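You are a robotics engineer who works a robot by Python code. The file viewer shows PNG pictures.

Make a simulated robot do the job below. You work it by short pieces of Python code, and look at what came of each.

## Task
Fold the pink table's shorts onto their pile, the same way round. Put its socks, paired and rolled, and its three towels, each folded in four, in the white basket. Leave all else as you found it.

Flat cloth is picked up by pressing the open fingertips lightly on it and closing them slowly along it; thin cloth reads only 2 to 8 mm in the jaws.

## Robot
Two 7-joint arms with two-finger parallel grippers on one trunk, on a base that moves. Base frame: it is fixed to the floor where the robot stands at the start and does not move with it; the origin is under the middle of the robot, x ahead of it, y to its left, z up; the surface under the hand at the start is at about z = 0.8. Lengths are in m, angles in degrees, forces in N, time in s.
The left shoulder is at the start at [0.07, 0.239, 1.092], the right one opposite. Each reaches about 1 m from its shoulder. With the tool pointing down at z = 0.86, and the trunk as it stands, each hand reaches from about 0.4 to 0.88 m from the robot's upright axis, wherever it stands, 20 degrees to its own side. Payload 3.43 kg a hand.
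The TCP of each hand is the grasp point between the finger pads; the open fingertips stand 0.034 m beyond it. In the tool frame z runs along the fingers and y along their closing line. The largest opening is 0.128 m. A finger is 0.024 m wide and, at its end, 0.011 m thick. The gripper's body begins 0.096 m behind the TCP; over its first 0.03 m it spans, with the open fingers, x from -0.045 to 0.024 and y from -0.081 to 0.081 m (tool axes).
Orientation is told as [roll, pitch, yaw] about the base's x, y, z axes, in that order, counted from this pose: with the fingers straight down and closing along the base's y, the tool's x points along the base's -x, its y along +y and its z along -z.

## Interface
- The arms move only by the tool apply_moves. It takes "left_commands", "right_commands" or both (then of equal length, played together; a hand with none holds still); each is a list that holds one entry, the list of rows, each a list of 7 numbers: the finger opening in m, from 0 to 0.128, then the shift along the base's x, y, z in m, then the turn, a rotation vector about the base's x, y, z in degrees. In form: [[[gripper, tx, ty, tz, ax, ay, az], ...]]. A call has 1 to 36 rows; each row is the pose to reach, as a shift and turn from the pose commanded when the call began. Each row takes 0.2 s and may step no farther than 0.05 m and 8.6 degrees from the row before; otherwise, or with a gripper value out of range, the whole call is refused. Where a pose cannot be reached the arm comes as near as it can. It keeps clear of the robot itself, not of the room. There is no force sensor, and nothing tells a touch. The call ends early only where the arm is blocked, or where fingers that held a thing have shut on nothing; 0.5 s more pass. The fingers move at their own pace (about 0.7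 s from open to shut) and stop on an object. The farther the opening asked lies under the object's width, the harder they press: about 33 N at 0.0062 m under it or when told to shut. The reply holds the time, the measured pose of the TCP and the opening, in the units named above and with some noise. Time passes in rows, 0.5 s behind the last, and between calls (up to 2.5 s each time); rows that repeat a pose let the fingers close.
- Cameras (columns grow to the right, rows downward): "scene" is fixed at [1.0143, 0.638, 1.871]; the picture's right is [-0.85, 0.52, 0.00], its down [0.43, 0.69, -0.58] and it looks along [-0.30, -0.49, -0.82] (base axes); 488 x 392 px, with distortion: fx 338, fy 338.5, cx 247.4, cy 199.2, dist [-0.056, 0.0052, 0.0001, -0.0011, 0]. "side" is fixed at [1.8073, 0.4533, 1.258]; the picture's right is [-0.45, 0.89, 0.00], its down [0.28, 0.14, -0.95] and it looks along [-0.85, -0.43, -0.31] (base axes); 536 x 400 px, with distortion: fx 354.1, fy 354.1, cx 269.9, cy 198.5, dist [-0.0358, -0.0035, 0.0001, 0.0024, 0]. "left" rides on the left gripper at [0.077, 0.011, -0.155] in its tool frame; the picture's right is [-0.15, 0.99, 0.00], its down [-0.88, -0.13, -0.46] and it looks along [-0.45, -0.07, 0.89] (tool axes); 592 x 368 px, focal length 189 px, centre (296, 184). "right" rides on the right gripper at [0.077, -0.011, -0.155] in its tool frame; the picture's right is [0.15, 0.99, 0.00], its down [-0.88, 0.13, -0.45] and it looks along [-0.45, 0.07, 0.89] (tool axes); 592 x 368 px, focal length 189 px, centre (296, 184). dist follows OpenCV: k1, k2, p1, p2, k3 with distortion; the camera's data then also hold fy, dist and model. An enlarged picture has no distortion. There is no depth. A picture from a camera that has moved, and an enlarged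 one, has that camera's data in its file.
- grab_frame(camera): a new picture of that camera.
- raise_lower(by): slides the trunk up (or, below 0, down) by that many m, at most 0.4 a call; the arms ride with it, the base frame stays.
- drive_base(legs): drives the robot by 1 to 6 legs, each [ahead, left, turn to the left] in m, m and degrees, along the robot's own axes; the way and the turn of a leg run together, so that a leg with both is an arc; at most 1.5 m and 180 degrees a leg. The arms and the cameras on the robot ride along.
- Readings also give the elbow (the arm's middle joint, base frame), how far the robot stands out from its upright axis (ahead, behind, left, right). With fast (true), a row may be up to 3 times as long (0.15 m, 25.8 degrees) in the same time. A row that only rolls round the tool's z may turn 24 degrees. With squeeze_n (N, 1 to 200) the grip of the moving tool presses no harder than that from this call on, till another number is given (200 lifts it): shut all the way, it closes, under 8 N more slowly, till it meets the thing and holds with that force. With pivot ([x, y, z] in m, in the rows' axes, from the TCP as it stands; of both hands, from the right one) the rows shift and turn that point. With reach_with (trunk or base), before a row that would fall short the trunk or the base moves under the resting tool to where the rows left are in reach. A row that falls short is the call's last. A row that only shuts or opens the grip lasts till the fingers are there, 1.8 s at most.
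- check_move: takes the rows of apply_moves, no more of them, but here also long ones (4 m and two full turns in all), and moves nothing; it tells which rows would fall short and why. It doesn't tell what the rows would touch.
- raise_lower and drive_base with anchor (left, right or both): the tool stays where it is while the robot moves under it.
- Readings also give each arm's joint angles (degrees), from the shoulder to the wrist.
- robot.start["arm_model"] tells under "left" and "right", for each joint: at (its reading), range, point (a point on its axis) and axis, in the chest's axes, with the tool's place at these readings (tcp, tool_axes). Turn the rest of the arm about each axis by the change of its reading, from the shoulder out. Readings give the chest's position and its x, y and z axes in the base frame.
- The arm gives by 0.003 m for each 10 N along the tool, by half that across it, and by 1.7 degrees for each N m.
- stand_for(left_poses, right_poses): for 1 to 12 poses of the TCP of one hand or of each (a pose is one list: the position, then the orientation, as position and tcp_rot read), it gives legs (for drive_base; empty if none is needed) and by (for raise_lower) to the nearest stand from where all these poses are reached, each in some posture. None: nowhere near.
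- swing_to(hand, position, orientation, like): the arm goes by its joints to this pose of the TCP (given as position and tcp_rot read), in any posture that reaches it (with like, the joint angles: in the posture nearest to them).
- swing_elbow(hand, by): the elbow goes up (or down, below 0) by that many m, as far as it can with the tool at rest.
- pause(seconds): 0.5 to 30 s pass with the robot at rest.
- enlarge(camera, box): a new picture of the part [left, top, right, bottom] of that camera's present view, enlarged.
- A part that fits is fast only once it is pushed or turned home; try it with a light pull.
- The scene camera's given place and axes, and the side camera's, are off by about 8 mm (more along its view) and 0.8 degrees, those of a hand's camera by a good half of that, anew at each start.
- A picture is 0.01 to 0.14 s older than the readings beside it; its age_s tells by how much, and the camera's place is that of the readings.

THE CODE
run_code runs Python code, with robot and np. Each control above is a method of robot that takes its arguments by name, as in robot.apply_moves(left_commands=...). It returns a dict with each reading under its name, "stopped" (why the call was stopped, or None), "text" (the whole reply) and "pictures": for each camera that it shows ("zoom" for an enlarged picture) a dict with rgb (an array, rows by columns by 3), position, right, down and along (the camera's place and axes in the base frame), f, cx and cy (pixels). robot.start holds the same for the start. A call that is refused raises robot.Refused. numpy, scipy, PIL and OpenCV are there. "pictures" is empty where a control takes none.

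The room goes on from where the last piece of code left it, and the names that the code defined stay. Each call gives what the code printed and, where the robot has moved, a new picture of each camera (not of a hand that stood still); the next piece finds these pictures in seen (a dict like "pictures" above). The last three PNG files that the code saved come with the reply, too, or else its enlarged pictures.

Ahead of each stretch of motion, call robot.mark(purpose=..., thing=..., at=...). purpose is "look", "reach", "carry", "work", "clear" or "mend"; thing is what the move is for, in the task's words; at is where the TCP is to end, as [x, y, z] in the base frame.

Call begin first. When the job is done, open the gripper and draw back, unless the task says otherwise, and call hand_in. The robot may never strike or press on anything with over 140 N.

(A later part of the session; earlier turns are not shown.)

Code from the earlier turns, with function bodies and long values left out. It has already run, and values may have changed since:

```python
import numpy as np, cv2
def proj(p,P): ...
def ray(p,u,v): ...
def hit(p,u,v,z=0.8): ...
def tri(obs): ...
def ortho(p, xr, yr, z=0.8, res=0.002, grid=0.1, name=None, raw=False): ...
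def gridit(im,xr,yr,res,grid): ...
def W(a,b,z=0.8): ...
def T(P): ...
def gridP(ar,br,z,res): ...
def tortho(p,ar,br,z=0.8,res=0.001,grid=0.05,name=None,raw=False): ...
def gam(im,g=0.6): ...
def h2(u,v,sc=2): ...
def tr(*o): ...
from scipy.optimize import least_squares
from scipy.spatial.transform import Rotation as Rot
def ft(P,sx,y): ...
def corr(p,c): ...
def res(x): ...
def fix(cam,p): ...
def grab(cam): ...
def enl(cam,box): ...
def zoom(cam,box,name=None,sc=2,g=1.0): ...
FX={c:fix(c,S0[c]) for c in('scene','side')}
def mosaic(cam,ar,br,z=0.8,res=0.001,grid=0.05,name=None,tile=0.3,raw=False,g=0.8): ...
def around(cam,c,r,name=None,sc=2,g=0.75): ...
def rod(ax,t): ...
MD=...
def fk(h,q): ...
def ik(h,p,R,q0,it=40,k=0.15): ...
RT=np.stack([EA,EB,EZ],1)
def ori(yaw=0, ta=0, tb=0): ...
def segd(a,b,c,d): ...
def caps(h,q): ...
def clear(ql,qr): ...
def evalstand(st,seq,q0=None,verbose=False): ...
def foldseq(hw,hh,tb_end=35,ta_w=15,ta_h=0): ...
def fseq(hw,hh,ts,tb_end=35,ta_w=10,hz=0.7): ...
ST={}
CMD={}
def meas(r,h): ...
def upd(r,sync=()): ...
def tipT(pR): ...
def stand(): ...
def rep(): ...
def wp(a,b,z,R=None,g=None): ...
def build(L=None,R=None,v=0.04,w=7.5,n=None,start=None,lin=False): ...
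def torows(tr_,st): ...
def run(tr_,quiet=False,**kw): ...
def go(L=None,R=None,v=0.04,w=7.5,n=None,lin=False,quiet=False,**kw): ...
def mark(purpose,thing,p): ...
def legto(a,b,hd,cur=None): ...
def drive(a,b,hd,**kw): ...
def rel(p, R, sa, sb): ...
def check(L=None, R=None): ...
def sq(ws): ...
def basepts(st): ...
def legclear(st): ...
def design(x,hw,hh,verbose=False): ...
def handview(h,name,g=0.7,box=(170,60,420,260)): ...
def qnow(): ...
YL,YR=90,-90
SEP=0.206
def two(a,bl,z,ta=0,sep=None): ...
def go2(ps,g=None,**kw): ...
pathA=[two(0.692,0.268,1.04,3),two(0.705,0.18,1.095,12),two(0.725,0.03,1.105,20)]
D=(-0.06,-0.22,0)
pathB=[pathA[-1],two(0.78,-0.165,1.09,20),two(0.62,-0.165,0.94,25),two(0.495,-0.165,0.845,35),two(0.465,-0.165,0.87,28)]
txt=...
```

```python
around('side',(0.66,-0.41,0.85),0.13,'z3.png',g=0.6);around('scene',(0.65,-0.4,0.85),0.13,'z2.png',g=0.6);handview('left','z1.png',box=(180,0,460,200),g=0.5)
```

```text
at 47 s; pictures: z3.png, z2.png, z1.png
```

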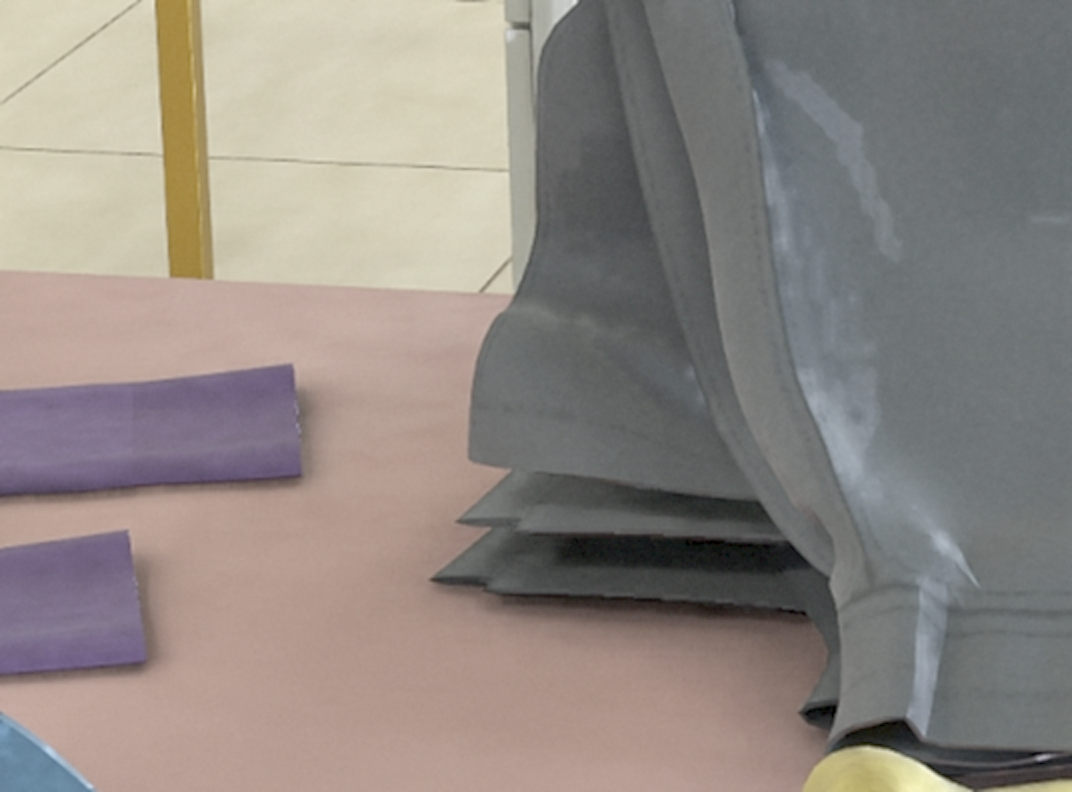

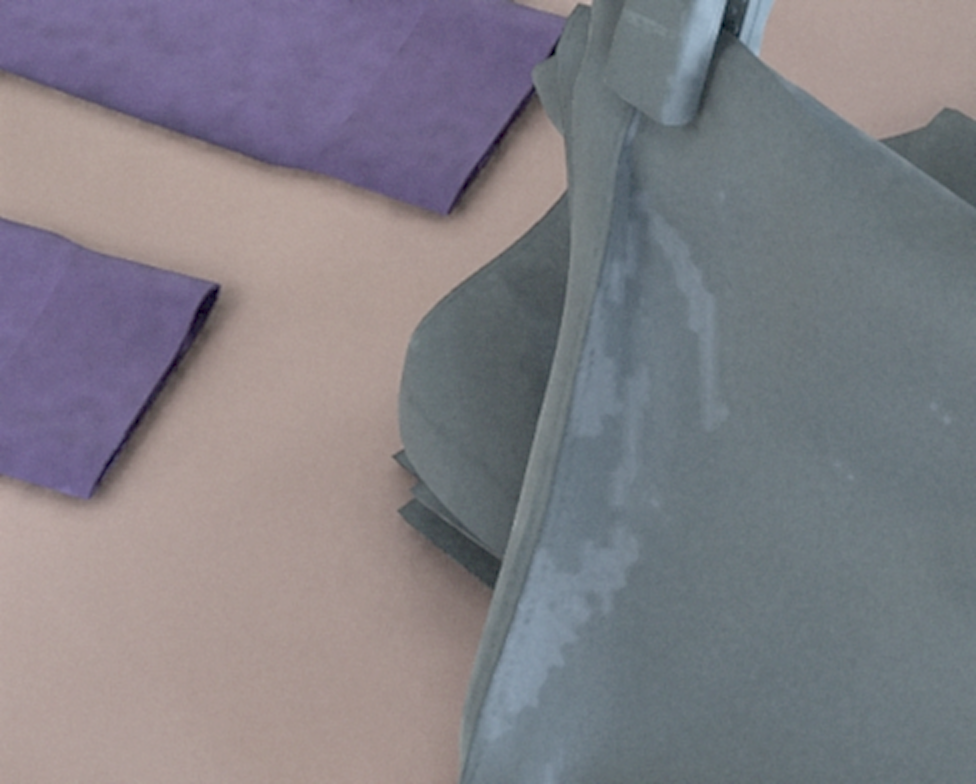

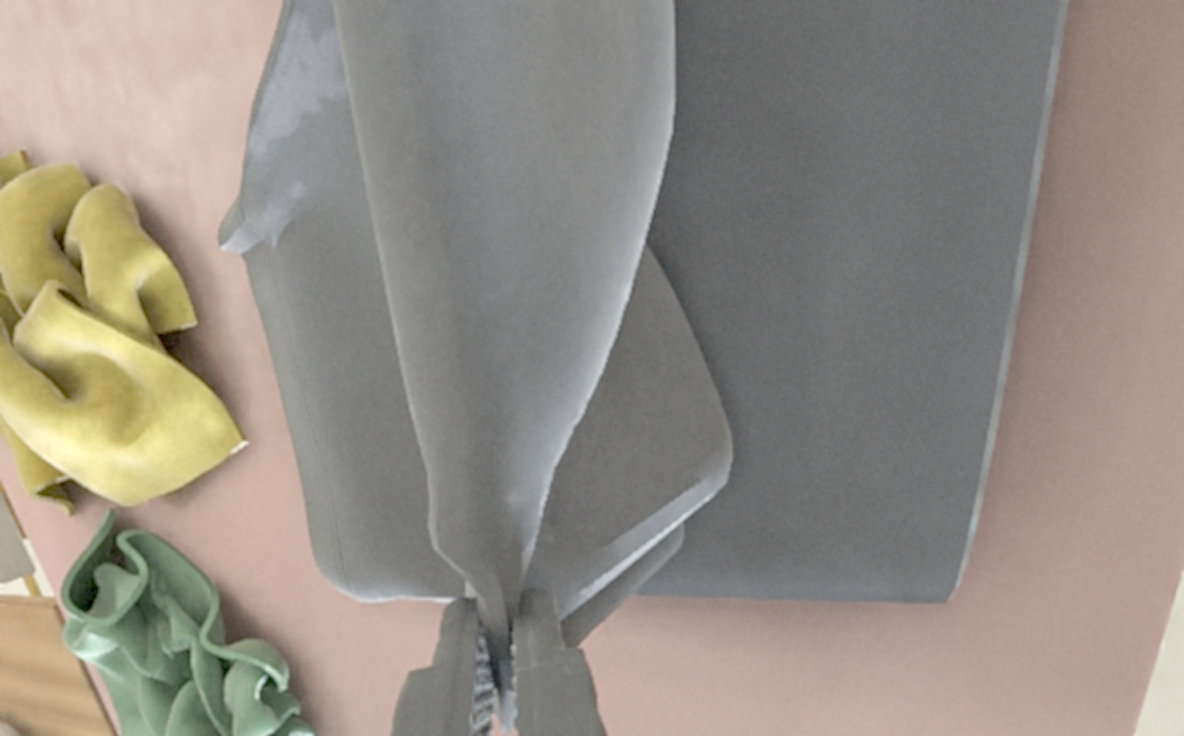

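```python
mark('carry','shorts',(0.495,-0.163,0.845))
go2([two(0.548,-0.163,0.936,30),two(0.513,-0.163,0.897,33),two(0.494,-0.163,0.848,36)],v=0.02)
around('side',(0.68,-0.27,0.86),0.25,'z3.png',g=0.6)
im=mosaic('scene',(0.4,0.85),(-0.5,-0.05),z=0.832,res=0.0006,name='z2.png',tile=0.45,g=0.6)
```

```text
left tip [ 0.4935 -0.1644  0.8496] cmd [ 0.494 -0.163  0.848] w 0.0077 dir [ 0.59 -0.   -0.81] q [100, 22, -105, 134, -125, 90, 25]
right tip [ 0.4933 -0.37    0.8494] cmd [ 0.494 -0.369  0.848] w 0.0077 dir [ 0.59  0.   -0.81] q [99, 38, -106, 140, -129, 86, 16]
t 49.8 stand [-0.063 -0.218 -0.3  ] chest z 1.0922 stopped None
at 50 s; pictures: scene, right, left, side, z3.png, z2.png
```

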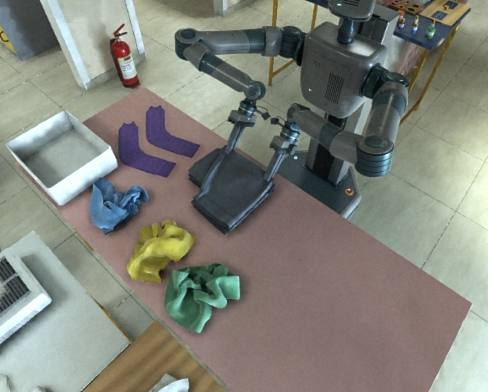

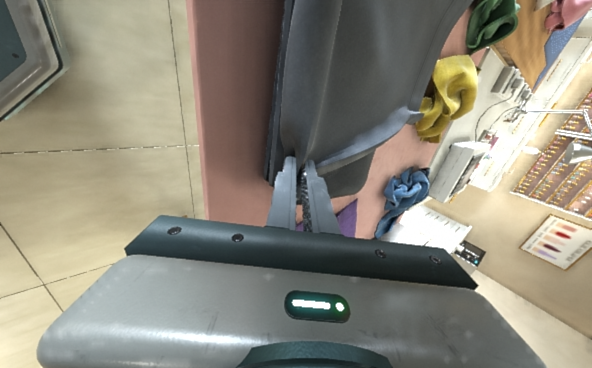

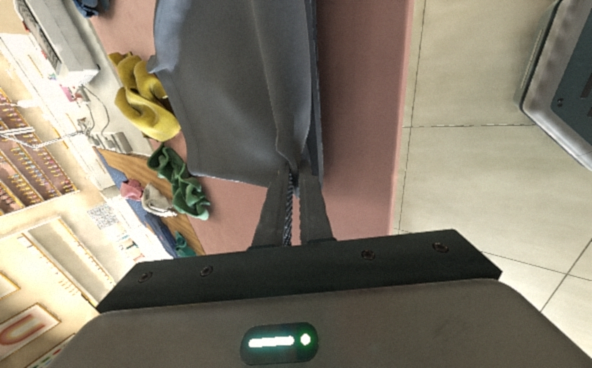

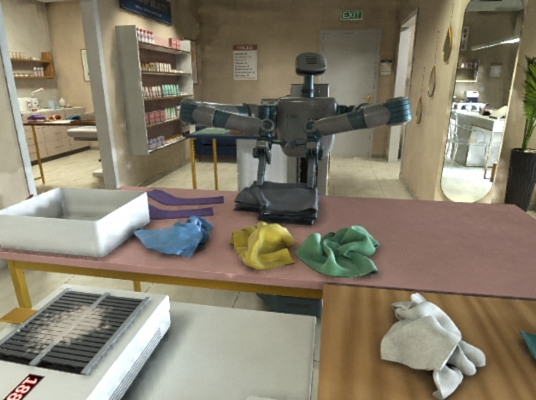

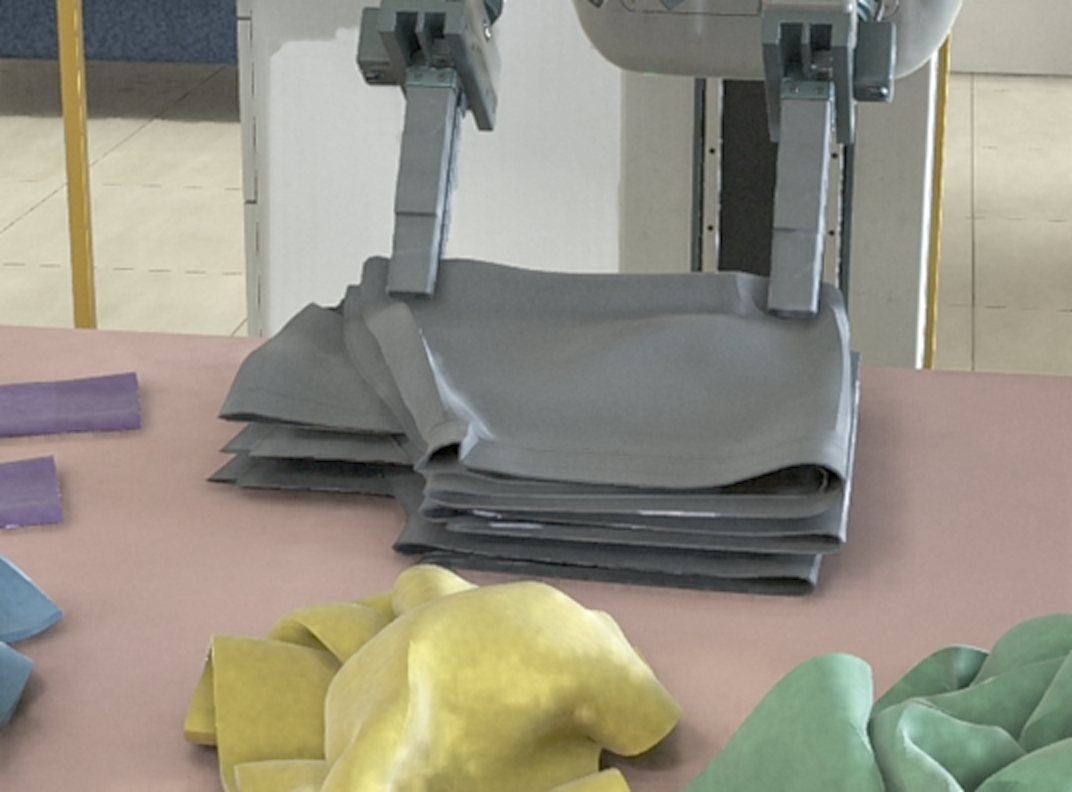

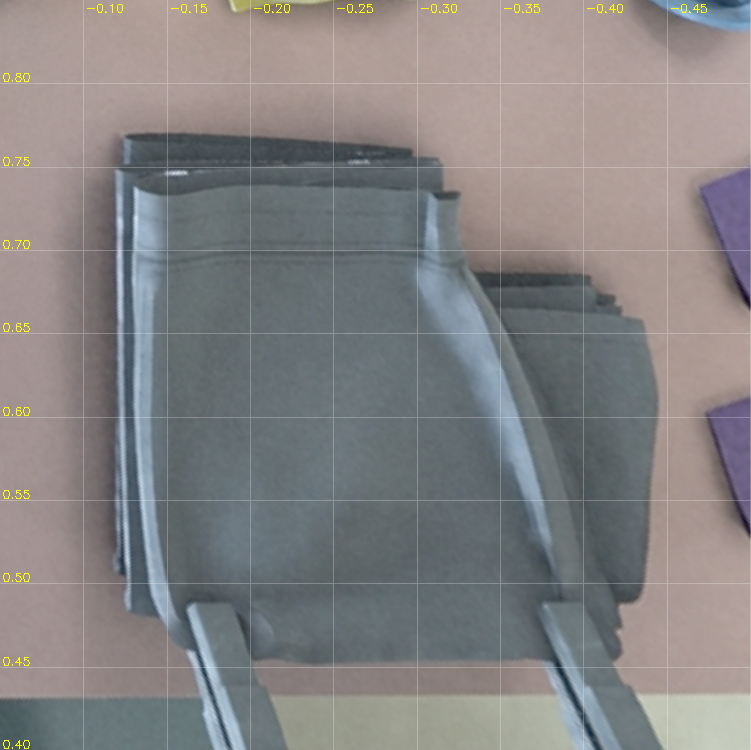

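```python
mark('clear','shorts',(0.56,-0.1,0.92))
go(L=[wp(0.493,-0.163,0.851,ori(90,33),0.032),wp(0.482,-0.163,0.895,ori(90,22),0.04),wp(0.56,-0.09,0.93,ori(55,0),0.045)],
   R=[wp(0.493,-0.369,0.851,ori(-90,33),0.032),wp(0.482,-0.369,0.895,ori(-90,22),0.04),wp(0.55,-0.39,0.93,ori(-55,0),0.045)],n=[2,2,3],w=8.3)
around('side',(0.65,-0.27,0.84),0.25,'z3.png',g=0.6)
im=mosaic('scene',(0.4,0.85),(-0.5,-0.05),z=0.835,res=0.0006,name='z2.png',tile=0.45,g=0.6)
```

```text
left tip [ 0.5594 -0.0905  0.9306] cmd [ 0.56 -0.09  0.93] w 0.0454 dir [ 0. -0. -1.] q [104, 30, -94, 95, -78, 92, -59]
right tip [ 0.5493 -0.3909  0.9302] cmd [ 0.55 -0.39  0.93] w 0.0456 dir [-0.  0. -1.] q [106, 35, -97, 98, -76, 90, -62]
t 52.9 stand [-0.063 -0.218 -0.3  ] chest z 1.0917 stopped None
at 53 s; pictures: scene, right, left, side, z3.png, z2.png
```

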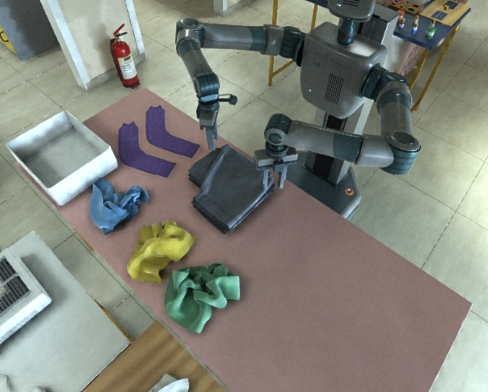

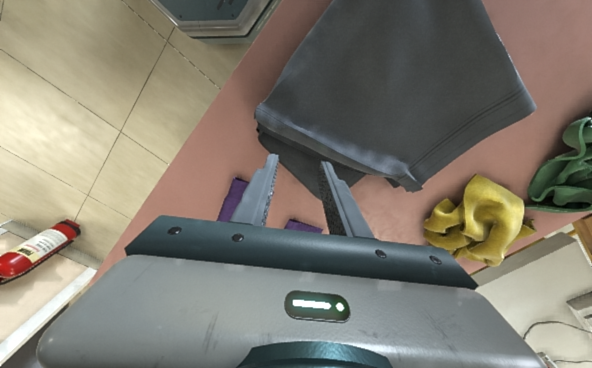

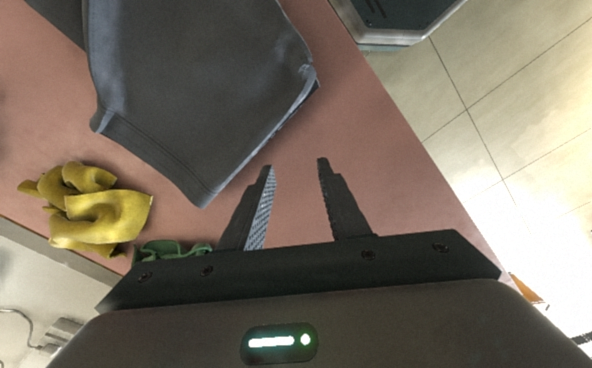

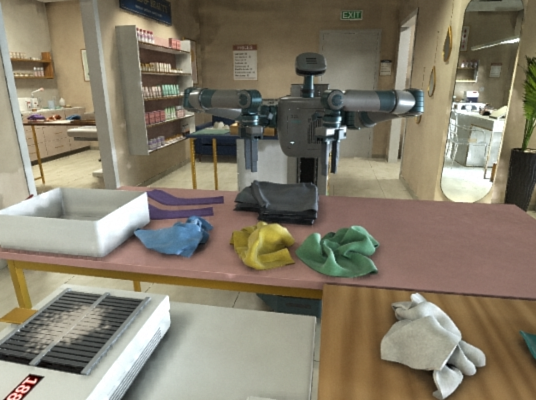

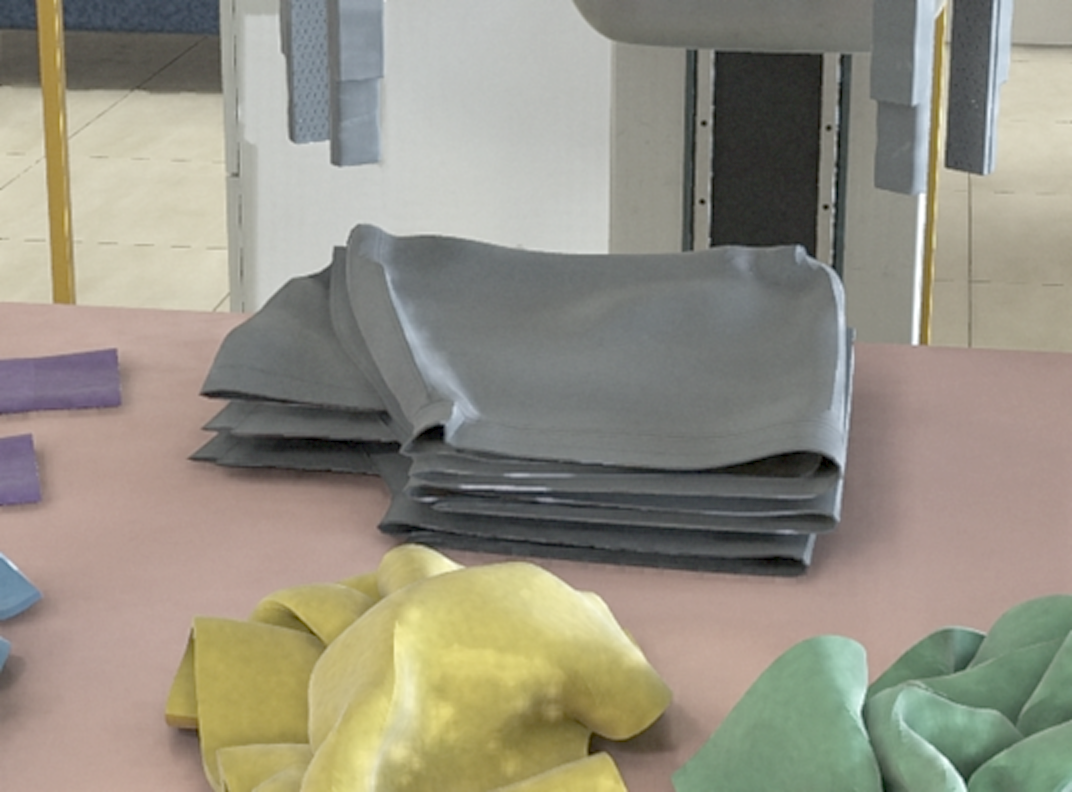

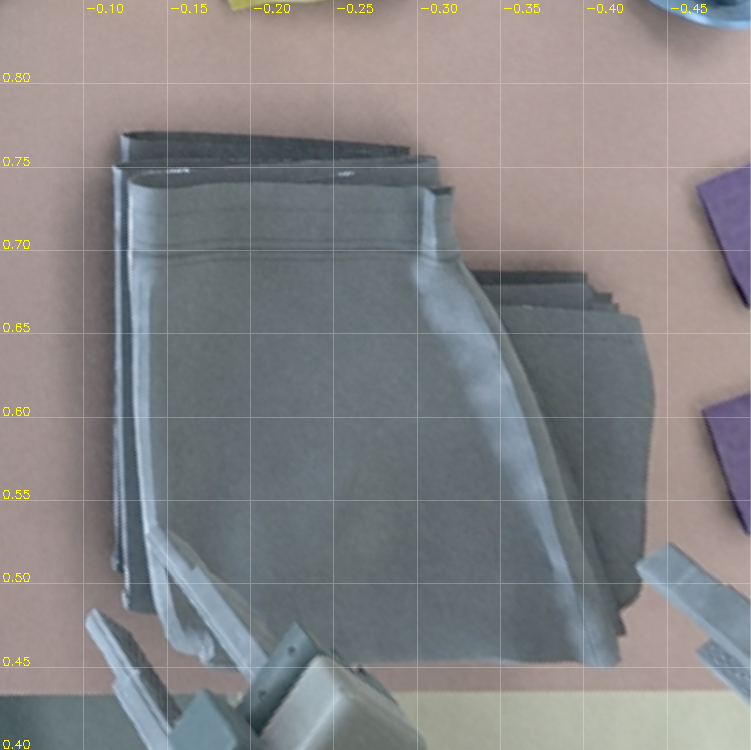

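```python
im=mosaic('scene',(0.4,0.86),(-0.96,-0.44),z=0.803,res=0.0006,name='z2.png',tile=0.27,g=0.7,grid=0.02)
def chest():
    return np.array(ST['chest position']),np.array(ST['chest axes']).T
def fkb(h,qd):
    x,R,P,A=fk(h,np.radians(qd)); o,C=chest(); return o+C@x,C@R,P@C.T+o
for h in MD:
    x,R,P=fkb(h,ST[h+'_joint angles']); m=meas(ST,h); print(h,np.round(x-m[0],4),np.round(np.degrees(Rot.from_matrix(R@m[1].T).as_rotvec()),2))
def chk_q(h,qs,g=0.04):
    t=[(fkb(h,q)[0],fkb(h,q)[1],g) for q in qs]
    rows=torows(t,CMD[h])[0]
    return robot.check_move(**{h+'_commands':[[[float(x) for x in r] for r in rows]]})['text']
q0=np.array(ST['left_joint angles'])
qa=np.array([100,40,-90,105,-150,0,-160.]);
for q in (qa,):
    x,R,P=fkb('left',q); print(np.round(T(x),3),np.round(RT.T@R,2),np.round(T(P[3]),3))
qs=[q0+(qa-q0)*t for t in(0.33,0.66,1)]+[qa+np.array([0,0,0,0,1,0,1])*d for d in np.arange(20,281,20)]
print(chk_q('left',qs))
print([round(float(np.degrees(Rot.from_matrix(fkb('left',a)[1]@fkb('left',b)[1].T).magnitude()))) for a,b in zip(qs[1:],qs[:-1])])
```

```text
left [-0.0043 -0.0005  0.003 ] [ 0.11 -0.26 -0.02]
right [-0.0043 -0.0004  0.003 ] [ 0.11 -0.16 -0.08]
[ 0.619 -0.236  1.2  ] [[ 0.71  0.57  0.41]
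 [ 0.27  0.32 -0.91]
 [-0.65  0.75  0.07]] [0.354 0.27  1.152]
every row is in reach
[60, 65, 40, 40, 40, 40, 40, 40, 40, 40, 40, 40, 40, 40, 40, 40]
at 53 s; pictures: scene, side, z2.png
```

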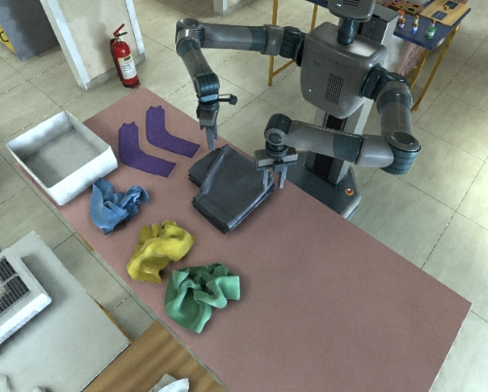

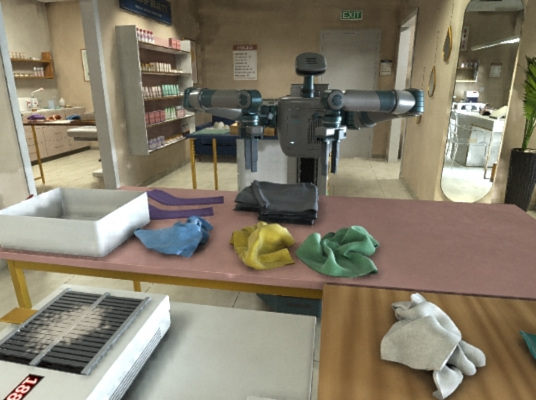

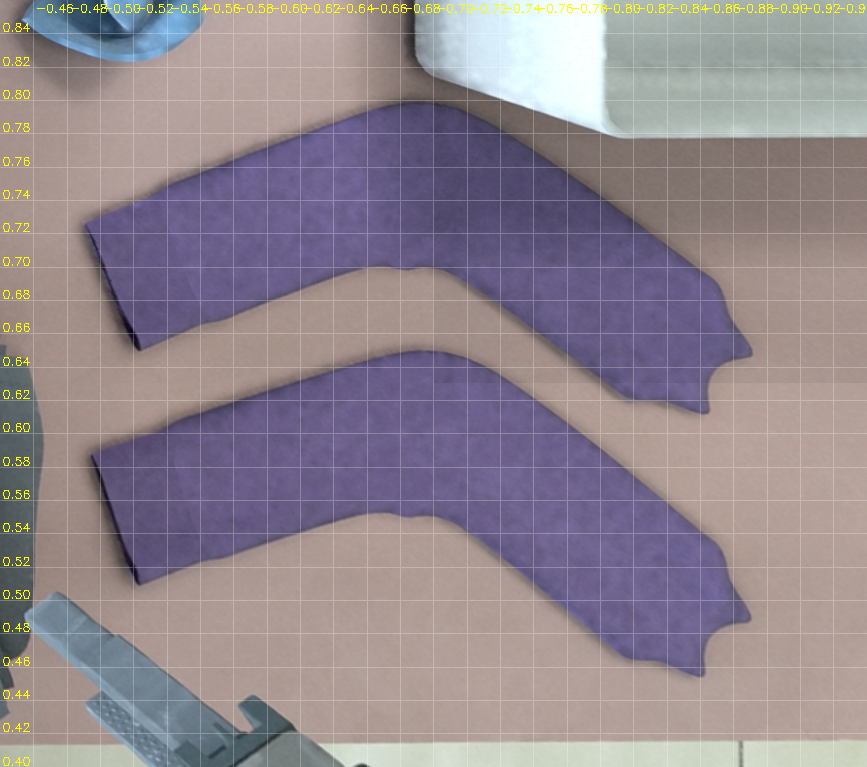

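```python
print('blue table leg',T(hit(FX['scene'],270,85,0)))
uF=np.array([-0.574,-0.819]);uL=np.array([-0.352,0.936])
c2=np.array([0.688,-0.507])-0.033*uL; t2=np.array([0.633,-0.873])-0.036*uF
mark('reach','socks',(*c2,0.8))
drive(0.03,-0.69,0)
go(L=[wp(*c2,0.825,ori(20.6),0.036),wp(*c2,0.7995)],R=[wp(*t2,0.825,ori(-35),0.036),wp(*t2,0.7995)],v=[0.035,0.009])
handview('left','z1.png',box=(200,90,400,230),g=0.7);handview('right','z2.png',box=(200,90,400,230),g=0.7)
```

```text
blue table leg [-0.90300682 -1.2325238   0.        ]
left tip [ 0.6524 -0.563   0.9305] cmd [ 0.6524 -0.563   0.9305] w 0.0454 dir [ 0. -0. -1.] q [104, 30, -94, 95, -78, 92, -59]
right tip [ 0.6446 -0.8635  0.9305] cmd [ 0.6446 -0.8635  0.9305] w 0.0456 dir [-0.  0. -1.] q [106, 35, -97, 98, -76, 90, -62]
t 56.0 stand [ 0.03 -0.7   0.3 ] chest z 1.0917 stopped None
left tip [ 0.6997 -0.5389  0.8026] cmd [ 0.6996 -0.5379  0.7995] w 0.0355 dir [ 0.  0. -1.] q [92, 30, -96, 88, -88, 85, -102]
right tip [ 0.6533 -0.8445  0.802 ] cmd [ 0.6537 -0.8435  0.7995] w 0.0355 dir [ 0.  0. -1.] q [95, 32, -100, 98, -87, 81, -79]
t 58.0 stand [ 0.03 -0.7   0.3 ] chest z 1.0914 stopped None
at 58 s; pictures: scene, right, left, side, z1.png, z2.png
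```

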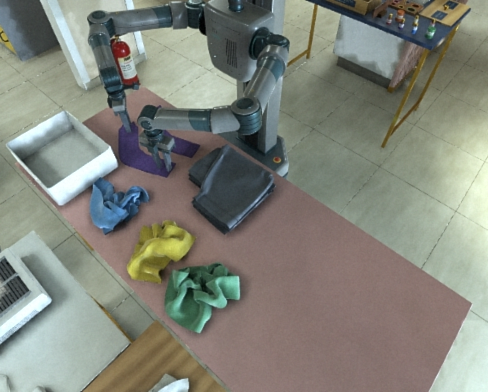

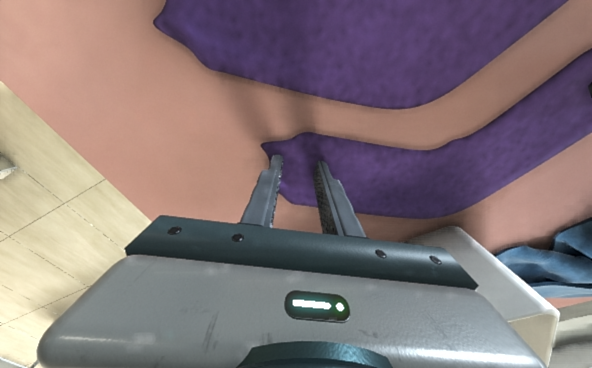

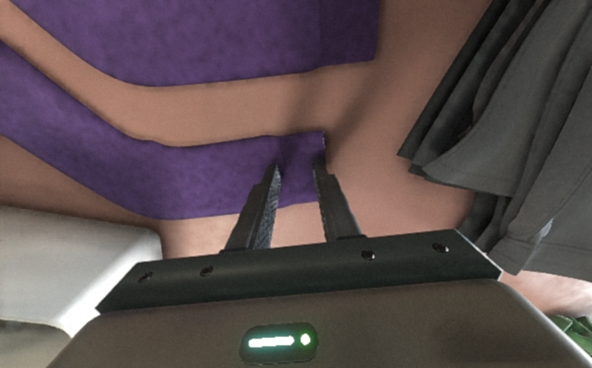

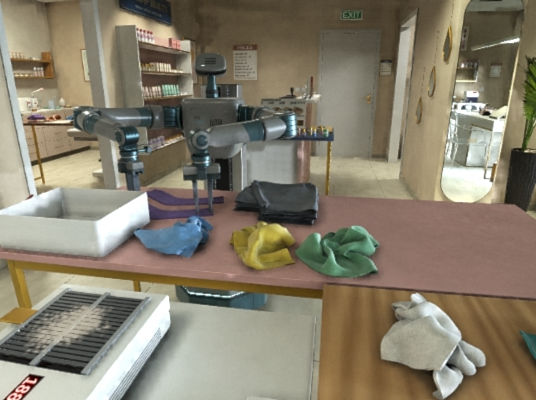

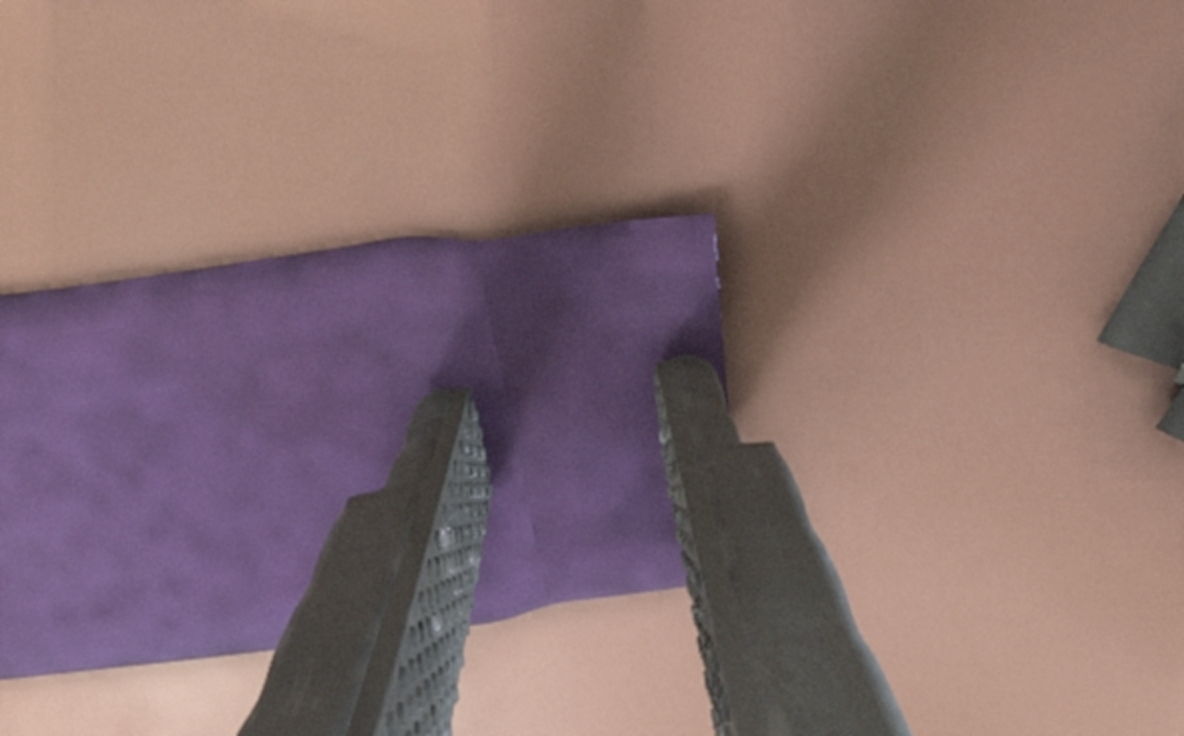

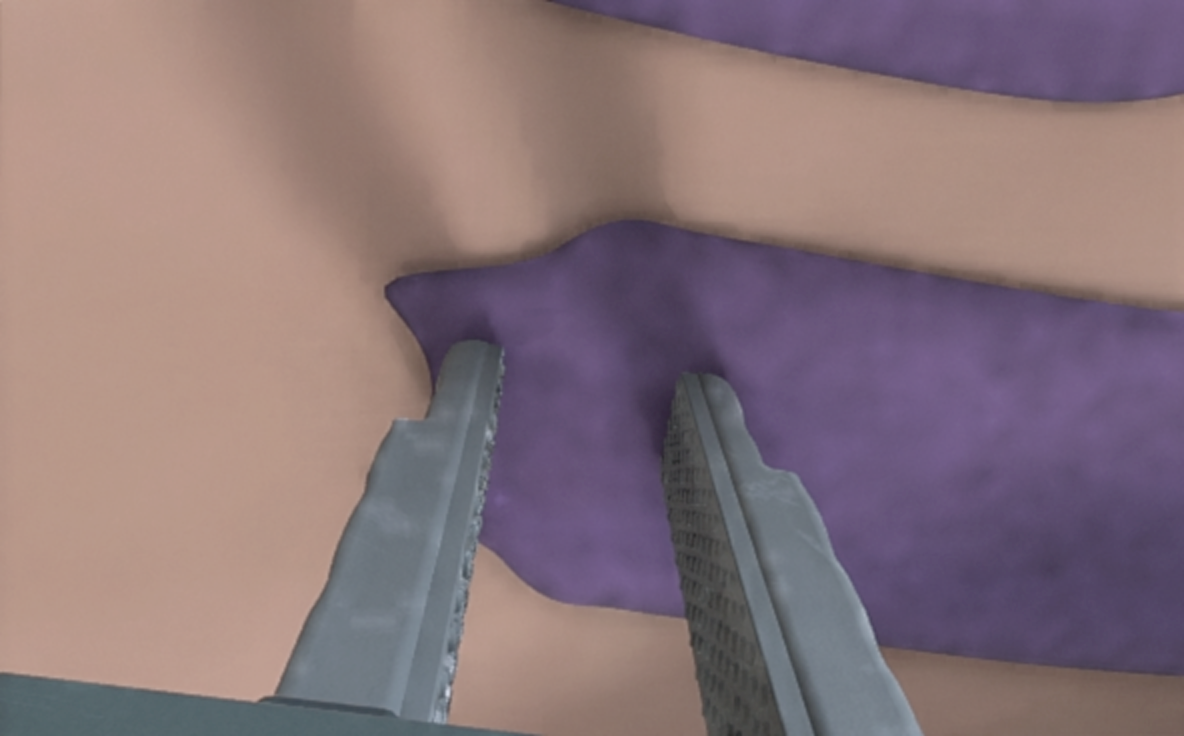

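```python
c2b=c2-0.015*uL; t2b=t2-0.015*uF
mark('work','socks',(*c2b,0.8))
go(L=[wp(*c2b,0.7995,g=0),None],R=[wp(*t2b,0.7995,g=0),None],n=[6,1],lin=True)
if min(ST['left_gripper_width'],ST['right_gripper_width'])>0.0015:
    dc=np.array([-0.140,-0.002]);dt=np.array([-0.159,0.002])
    mark('carry','socks',(*(c2b+dc),0.81))
    go(L=[wp(*(c2b+0.12*dc-0.003*uL),0.835),wp(*(c2b+0.7*dc),0.838),wp(*(c2b+dc),0.81)],R=[wp(*(t2b+0.12*dt-0.003*uF),0.835),wp(*(t2b+0.7*dt),0.838),wp(*(t2b+dt),0.81)],v=[0.018,0.025,0.018])
    im=mosaic('scene',(0.4,0.86),(-0.96,-0.44),z=0.805,res=0.0006,name='z2.png',tile=0.27,g=0.7,grid=0.05)
```

```text
left tip [ 0.7051 -0.5515  0.8026] cmd [ 0.7049 -0.5519  0.7995] w 0.0058 dir [ 0.    0.01 -1.  ] q [92, 28, -96, 86, -88, 85, -102]
right tip [ 0.6615 -0.8329  0.802 ] cmd [ 0.6623 -0.8312  0.7995] w 0.0032 dir [ 0.  0. -1.] q [95, 30, -100, 96, -87, 82, -80]
t 59.5 stand [ 0.03 -0.7   0.3 ] chest z 1.0912 stopped None
left tip [ 0.5646 -0.5548  0.8105] cmd [ 0.5649 -0.5539  0.81  ] w 0.0056 dir [-0. -0. -1.] q [95, 36, -97, 116, -89, 84, -80]
right tip [ 0.5029 -0.83    0.8102] cmd [ 0.5033 -0.8292  0.81  ] w 0.0032 dir [ 0.  0. -1.] q [97, 36, -100, 127, -89, 82, -55]
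t 62.3 stand [ 0.03 -0.7   0.3 ] chest z 1.0904 stopped None
at 62 s; pictures: scene, right, left, side, z2.png
```

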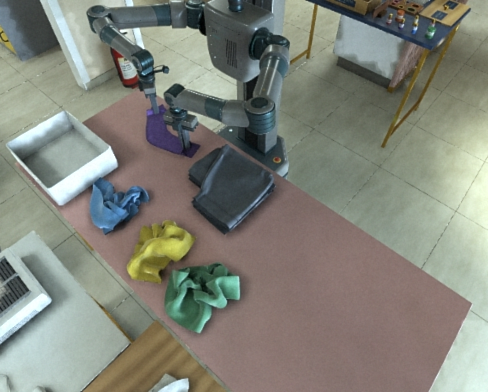

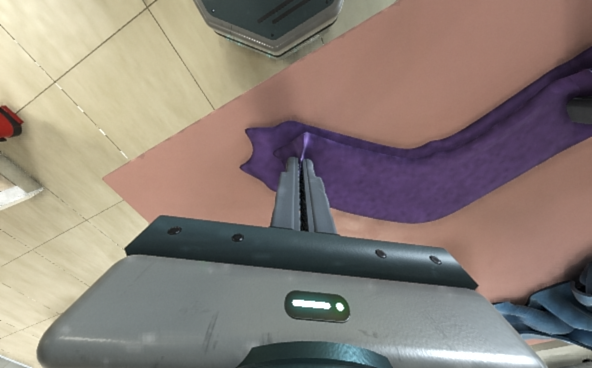

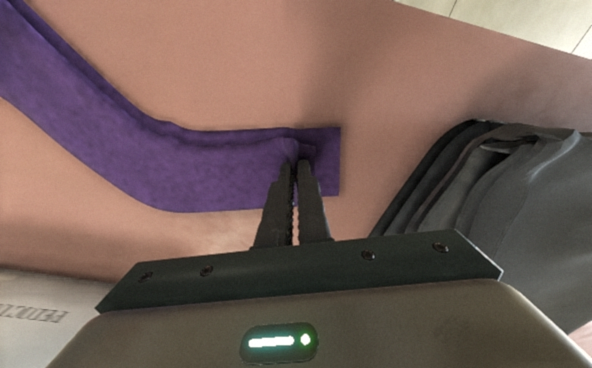

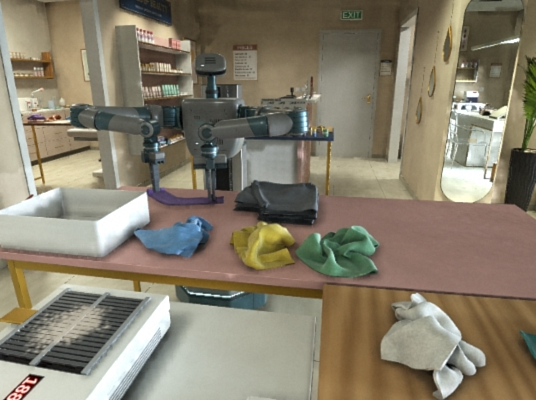

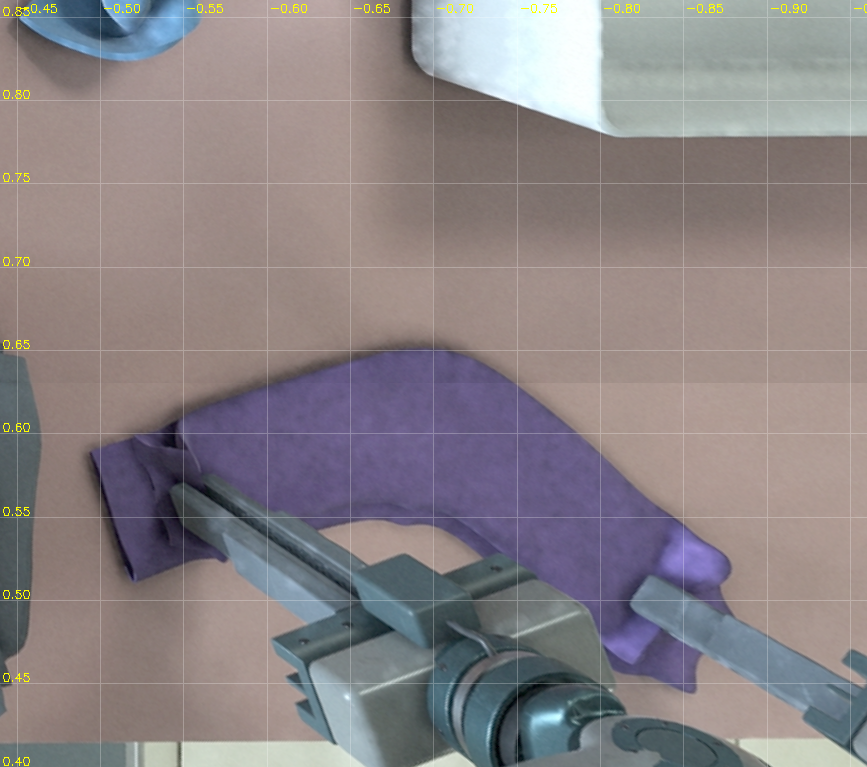

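```python
c1=c2+dc+[-0.004,0]; t1=t2+dt+[-0.003,0]
mark('clear','socks',(*c1,0.85))
go(L=[wp(*(c1+0.004*uL),0.807,g=0.044),wp(*(c1+0.01*uL+[0,0]),0.86,g=0.045)],R=[wp(*(t1+0.002*uF),0.807,g=0.044),wp(*(t1-0.004*uF),0.816,g=0.046)],n=[4,2])
im=mosaic('scene',(0.4,0.7),(-0.96,-0.44),z=0.805,res=0.0006,name='z1.png',tile=0.3,g=0.7,grid=0.05)
handview('right','z2.png',box=(200,90,400,230),g=0.6)
```

```text
left tip [ 0.5522 -0.5312  0.86  ] cmd [ 0.5521 -0.5305  0.86  ] w 0.0435 dir [-0. -0. -1.] q [99, 40, -95, 118, -83, 87, -81]
right tip [ 0.4935 -0.8394  0.8155] cmd [ 0.494  -0.8382  0.816 ] w 0.0442 dir [-0.  0. -1.] q [98, 38, -101, 129, -89, 82, -55]
t 64.0 stand [ 0.03 -0.7   0.3 ] chest z 1.091 stopped None
at 64 s; pictures: scene, right, left, side, z1.png, z2.png
```

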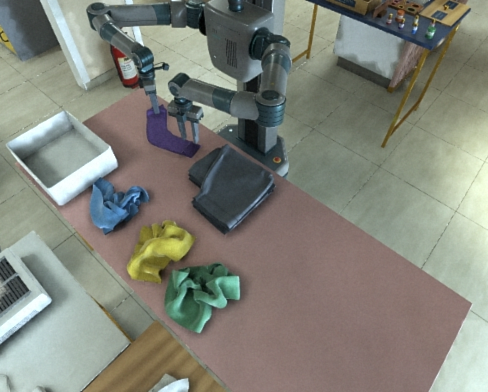

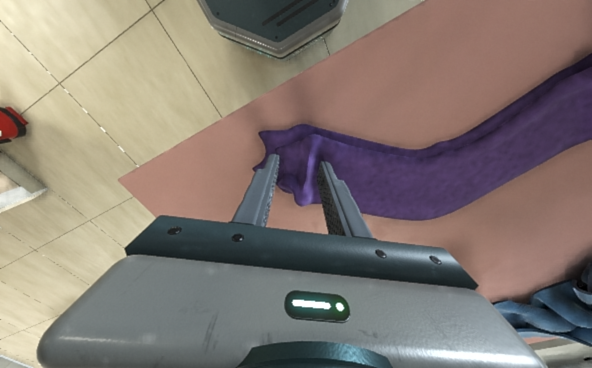

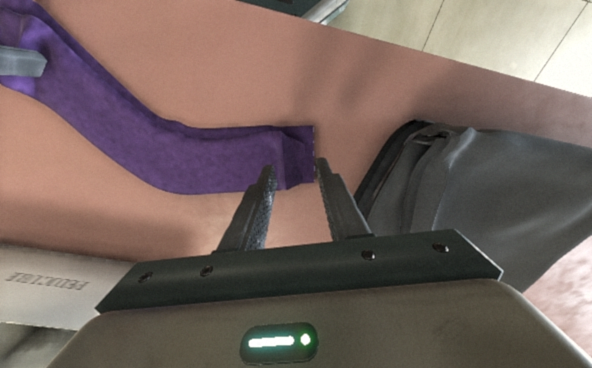

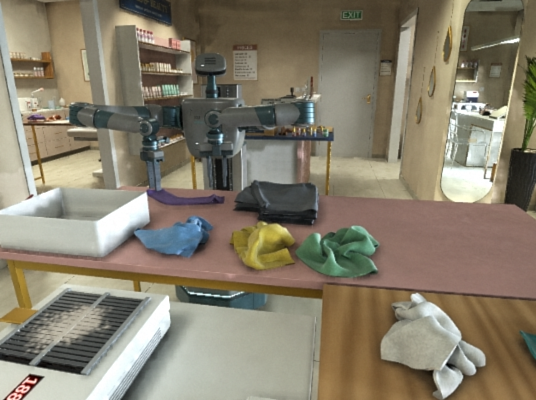

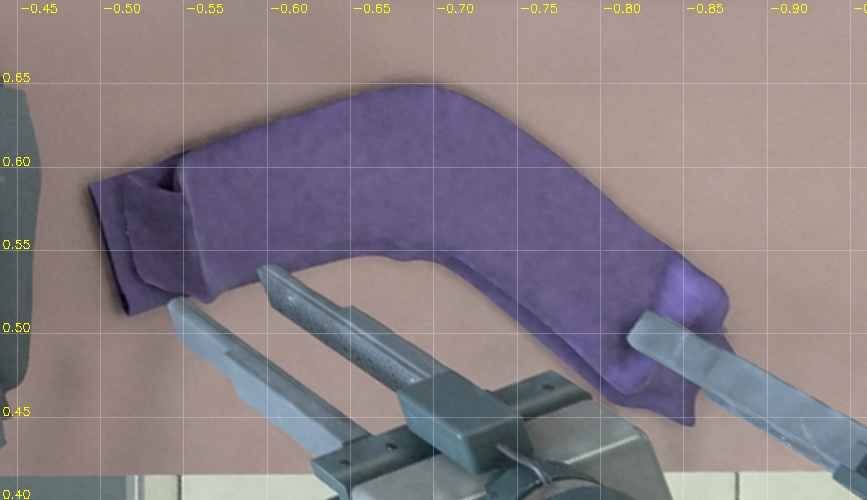

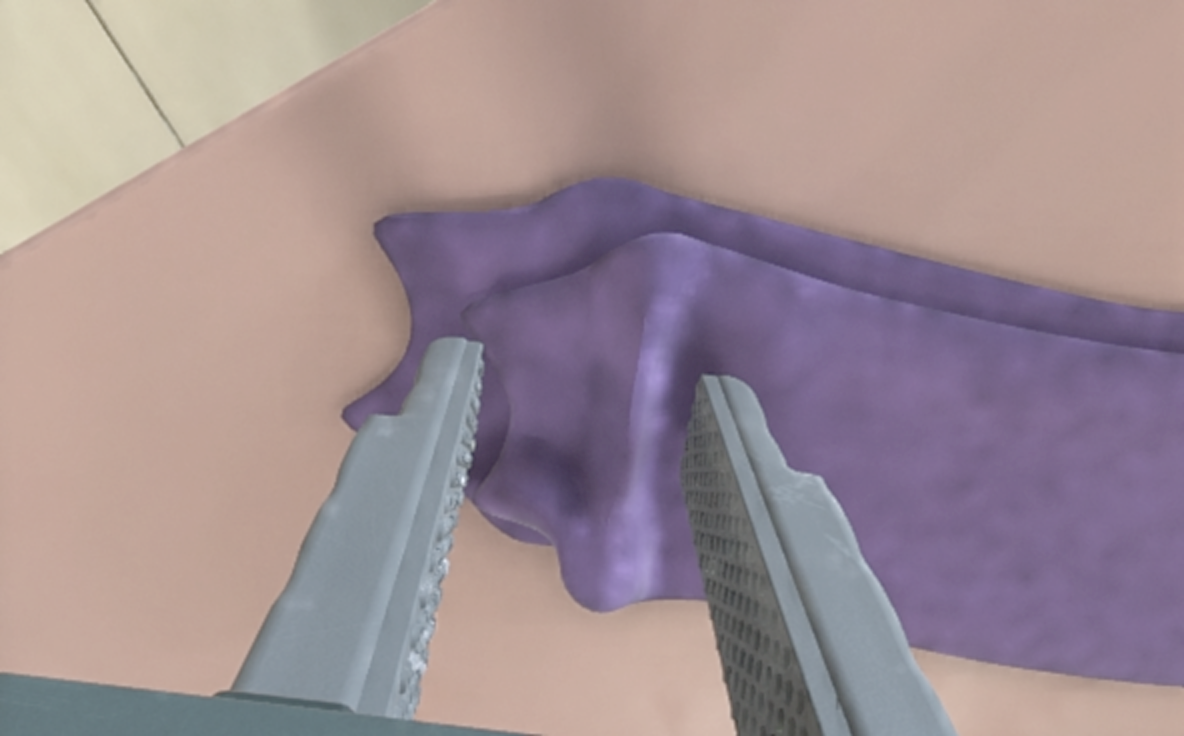

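```python
def tx(R,d): return R@Rot.from_euler('x',d,degrees=True).as_matrix()
def ty(R,d): return R@Rot.from_euler('y',d,degrees=True).as_matrix()
def tz(R,d): return R@Rot.from_euler('z',d,degrees=True).as_matrix()
p=tipT(CMD['right'])[:2]+[-0.001,0.001]
mark('work','socks',(*p,0.8))
go(R=[wp(*p,0.8005,tx(ori(-35),-3),0.046),wp(*(p-0.008*uF),0.8005,tx(ori(-35),-3)),][:1],n=[2],quiet=True)
go(R=[wp(*(p-0.016*uF),0.8005,ori(-35),0),None],n=[7,1],lin=True)
handview('right','z2.png',box=(200,90,400,230),g=0.6)
```

```text
left tip [ 0.5518 -0.5312  0.8599] cmd [ 0.5521 -0.5305  0.86  ] w 0.0435 dir [-0. -0. -1.] q [99, 40, -95, 118, -84, 87, -81]
right tip [ 0.5019 -0.8253  0.8034] cmd [ 0.5021 -0.8241  0.8005] w 0.0064 dir [ 0.  0. -1.] q [96, 36, -101, 126, -90, 81, -55]
t 67.1 stand [ 0.03 -0.7   0.3 ] chest z 1.0911 stopped None
at 67 s; pictures: scene, right, side, z2.png
```

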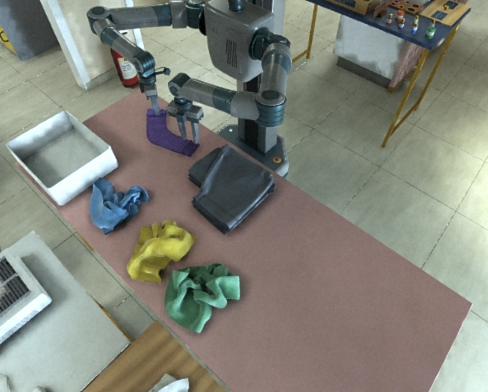

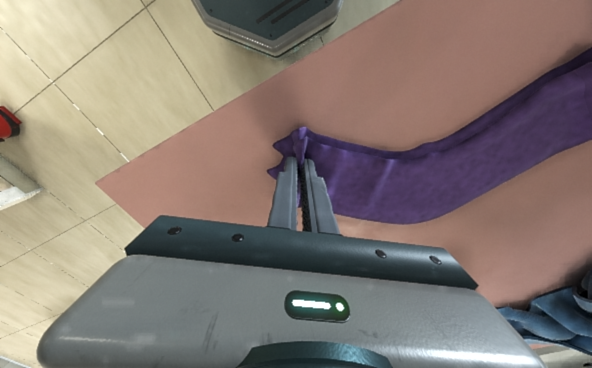

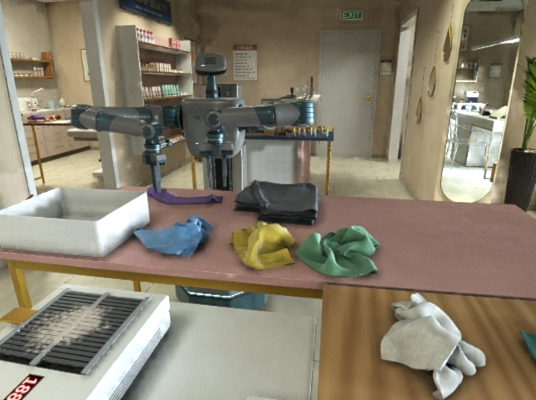

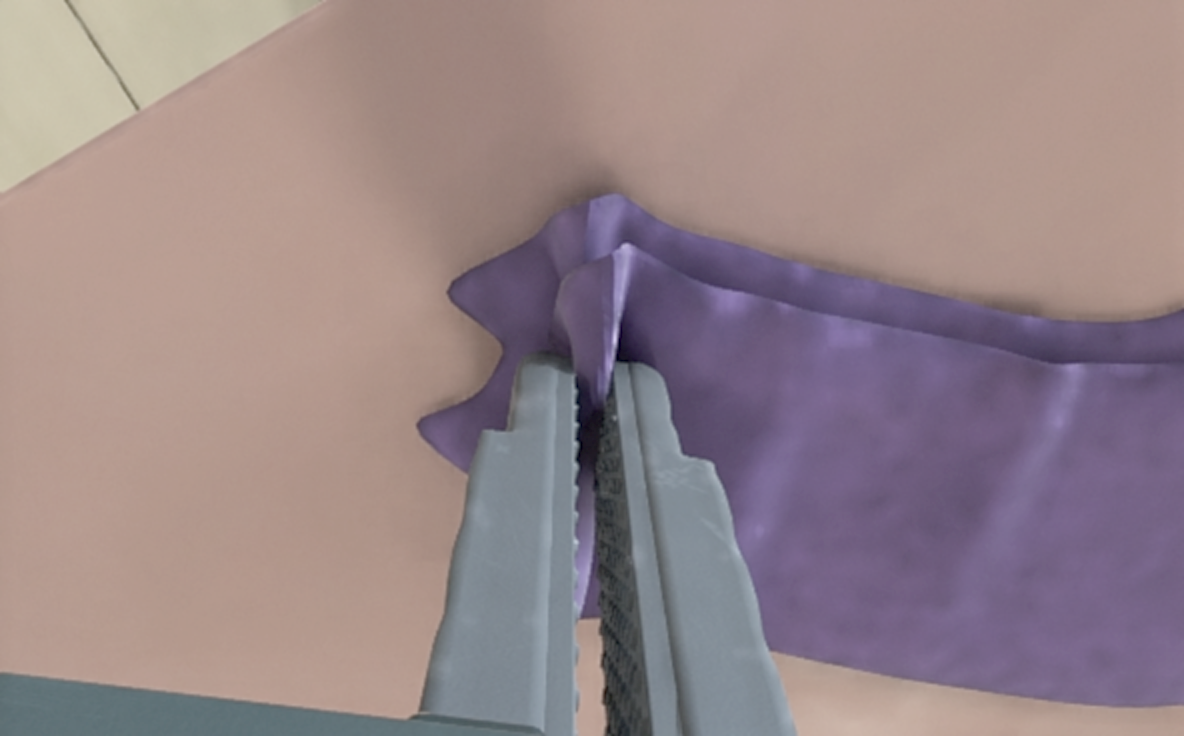

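```python
def straight(tip,elev,q0,S):
    # joints 1-4 for fingertip place and downward tilt; wrist straight; q5+q7=S
    def f(x):
        p,R,P=fkb('left',np.r_[x,S/2,0,S/2]); t=T(p+0.034*R[:,2]+[0.0043,0.0005,-0.003])
        return np.r_[(t-tip)*100,np.degrees(np.arcsin(-R[2,2]))-elev]
    x=least_squares(f,q0).x; q=np.r_[x,S/2,0,S/2]; p,R,P=fkb('left',q); return q,RT.T@R,T(P[3])
for tip,el in(((0.63,-0.74,1.10),0),((0.63,-0.74,1.05),15),((0.63,-0.74,0.97),30)):
    for S in(-300,-260):
        q,Rm,E=straight(np.array(tip),el,[100,40,-90,105],S)
        print(tip,el,np.round(q),'az',round(np.degrees(np.arctan2(Rm[1,2],Rm[0,2]))),'y',np.round(Rm[:,1],2),'x',np.round(Rm[:,0],2),'elbow',np.round(E,2))
```

```text
(0.63, -0.74, 1.1) 0 [  92.   46.  -91.  120. -150.    0. -150.] az -73 y [0.82 0.25 0.52] x [ 0.5   0.15 -0.85] elbow [ 0.42 -0.17  1.1 ]
(0.63, -0.74, 1.1) 0 [  92.   46.  -91.  120. -130.    0. -130.] az -73 y [ 0.95  0.29 -0.15] x [-0.14 -0.04 -0.99] elbow [ 0.42 -0.17  1.1 ]
(0.63, -0.74, 1.05) 15 [ 112.   42. -114.  119. -150.    0. -150.] az -72 y [0.78 0.07 0.62] x [ 0.55  0.38 -0.74] elbow [ 0.42 -0.19  1.2 ]
(0.63, -0.74, 1.05) 15 [ 112.   42. -114.  119. -130.    0. -130.] az -72 y [0.95 0.3  0.  ] x [-0.08  0.25 -0.97] elbow [ 0.42 -0.19  1.2 ]
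(0.63, -0.74, 0.97) 30 [ 121.   32. -130.  118. -150.    0. -150.] az -72 y [ 0.78 -0.12  0.62] x [ 0.57  0.56 -0.61] elbow [ 0.43 -0.25  1.27]
(0.63, -0.74, 0.97) 30 [ 121.   32. -130.  118. -130.    0. -130.] az -72 y [0.96 0.27 0.08] x [-0.06  0.5  -0.86] elbow [ 0.43 -0.25  1.27]
at 67 s; pictures: none, as the robot has not moved
```

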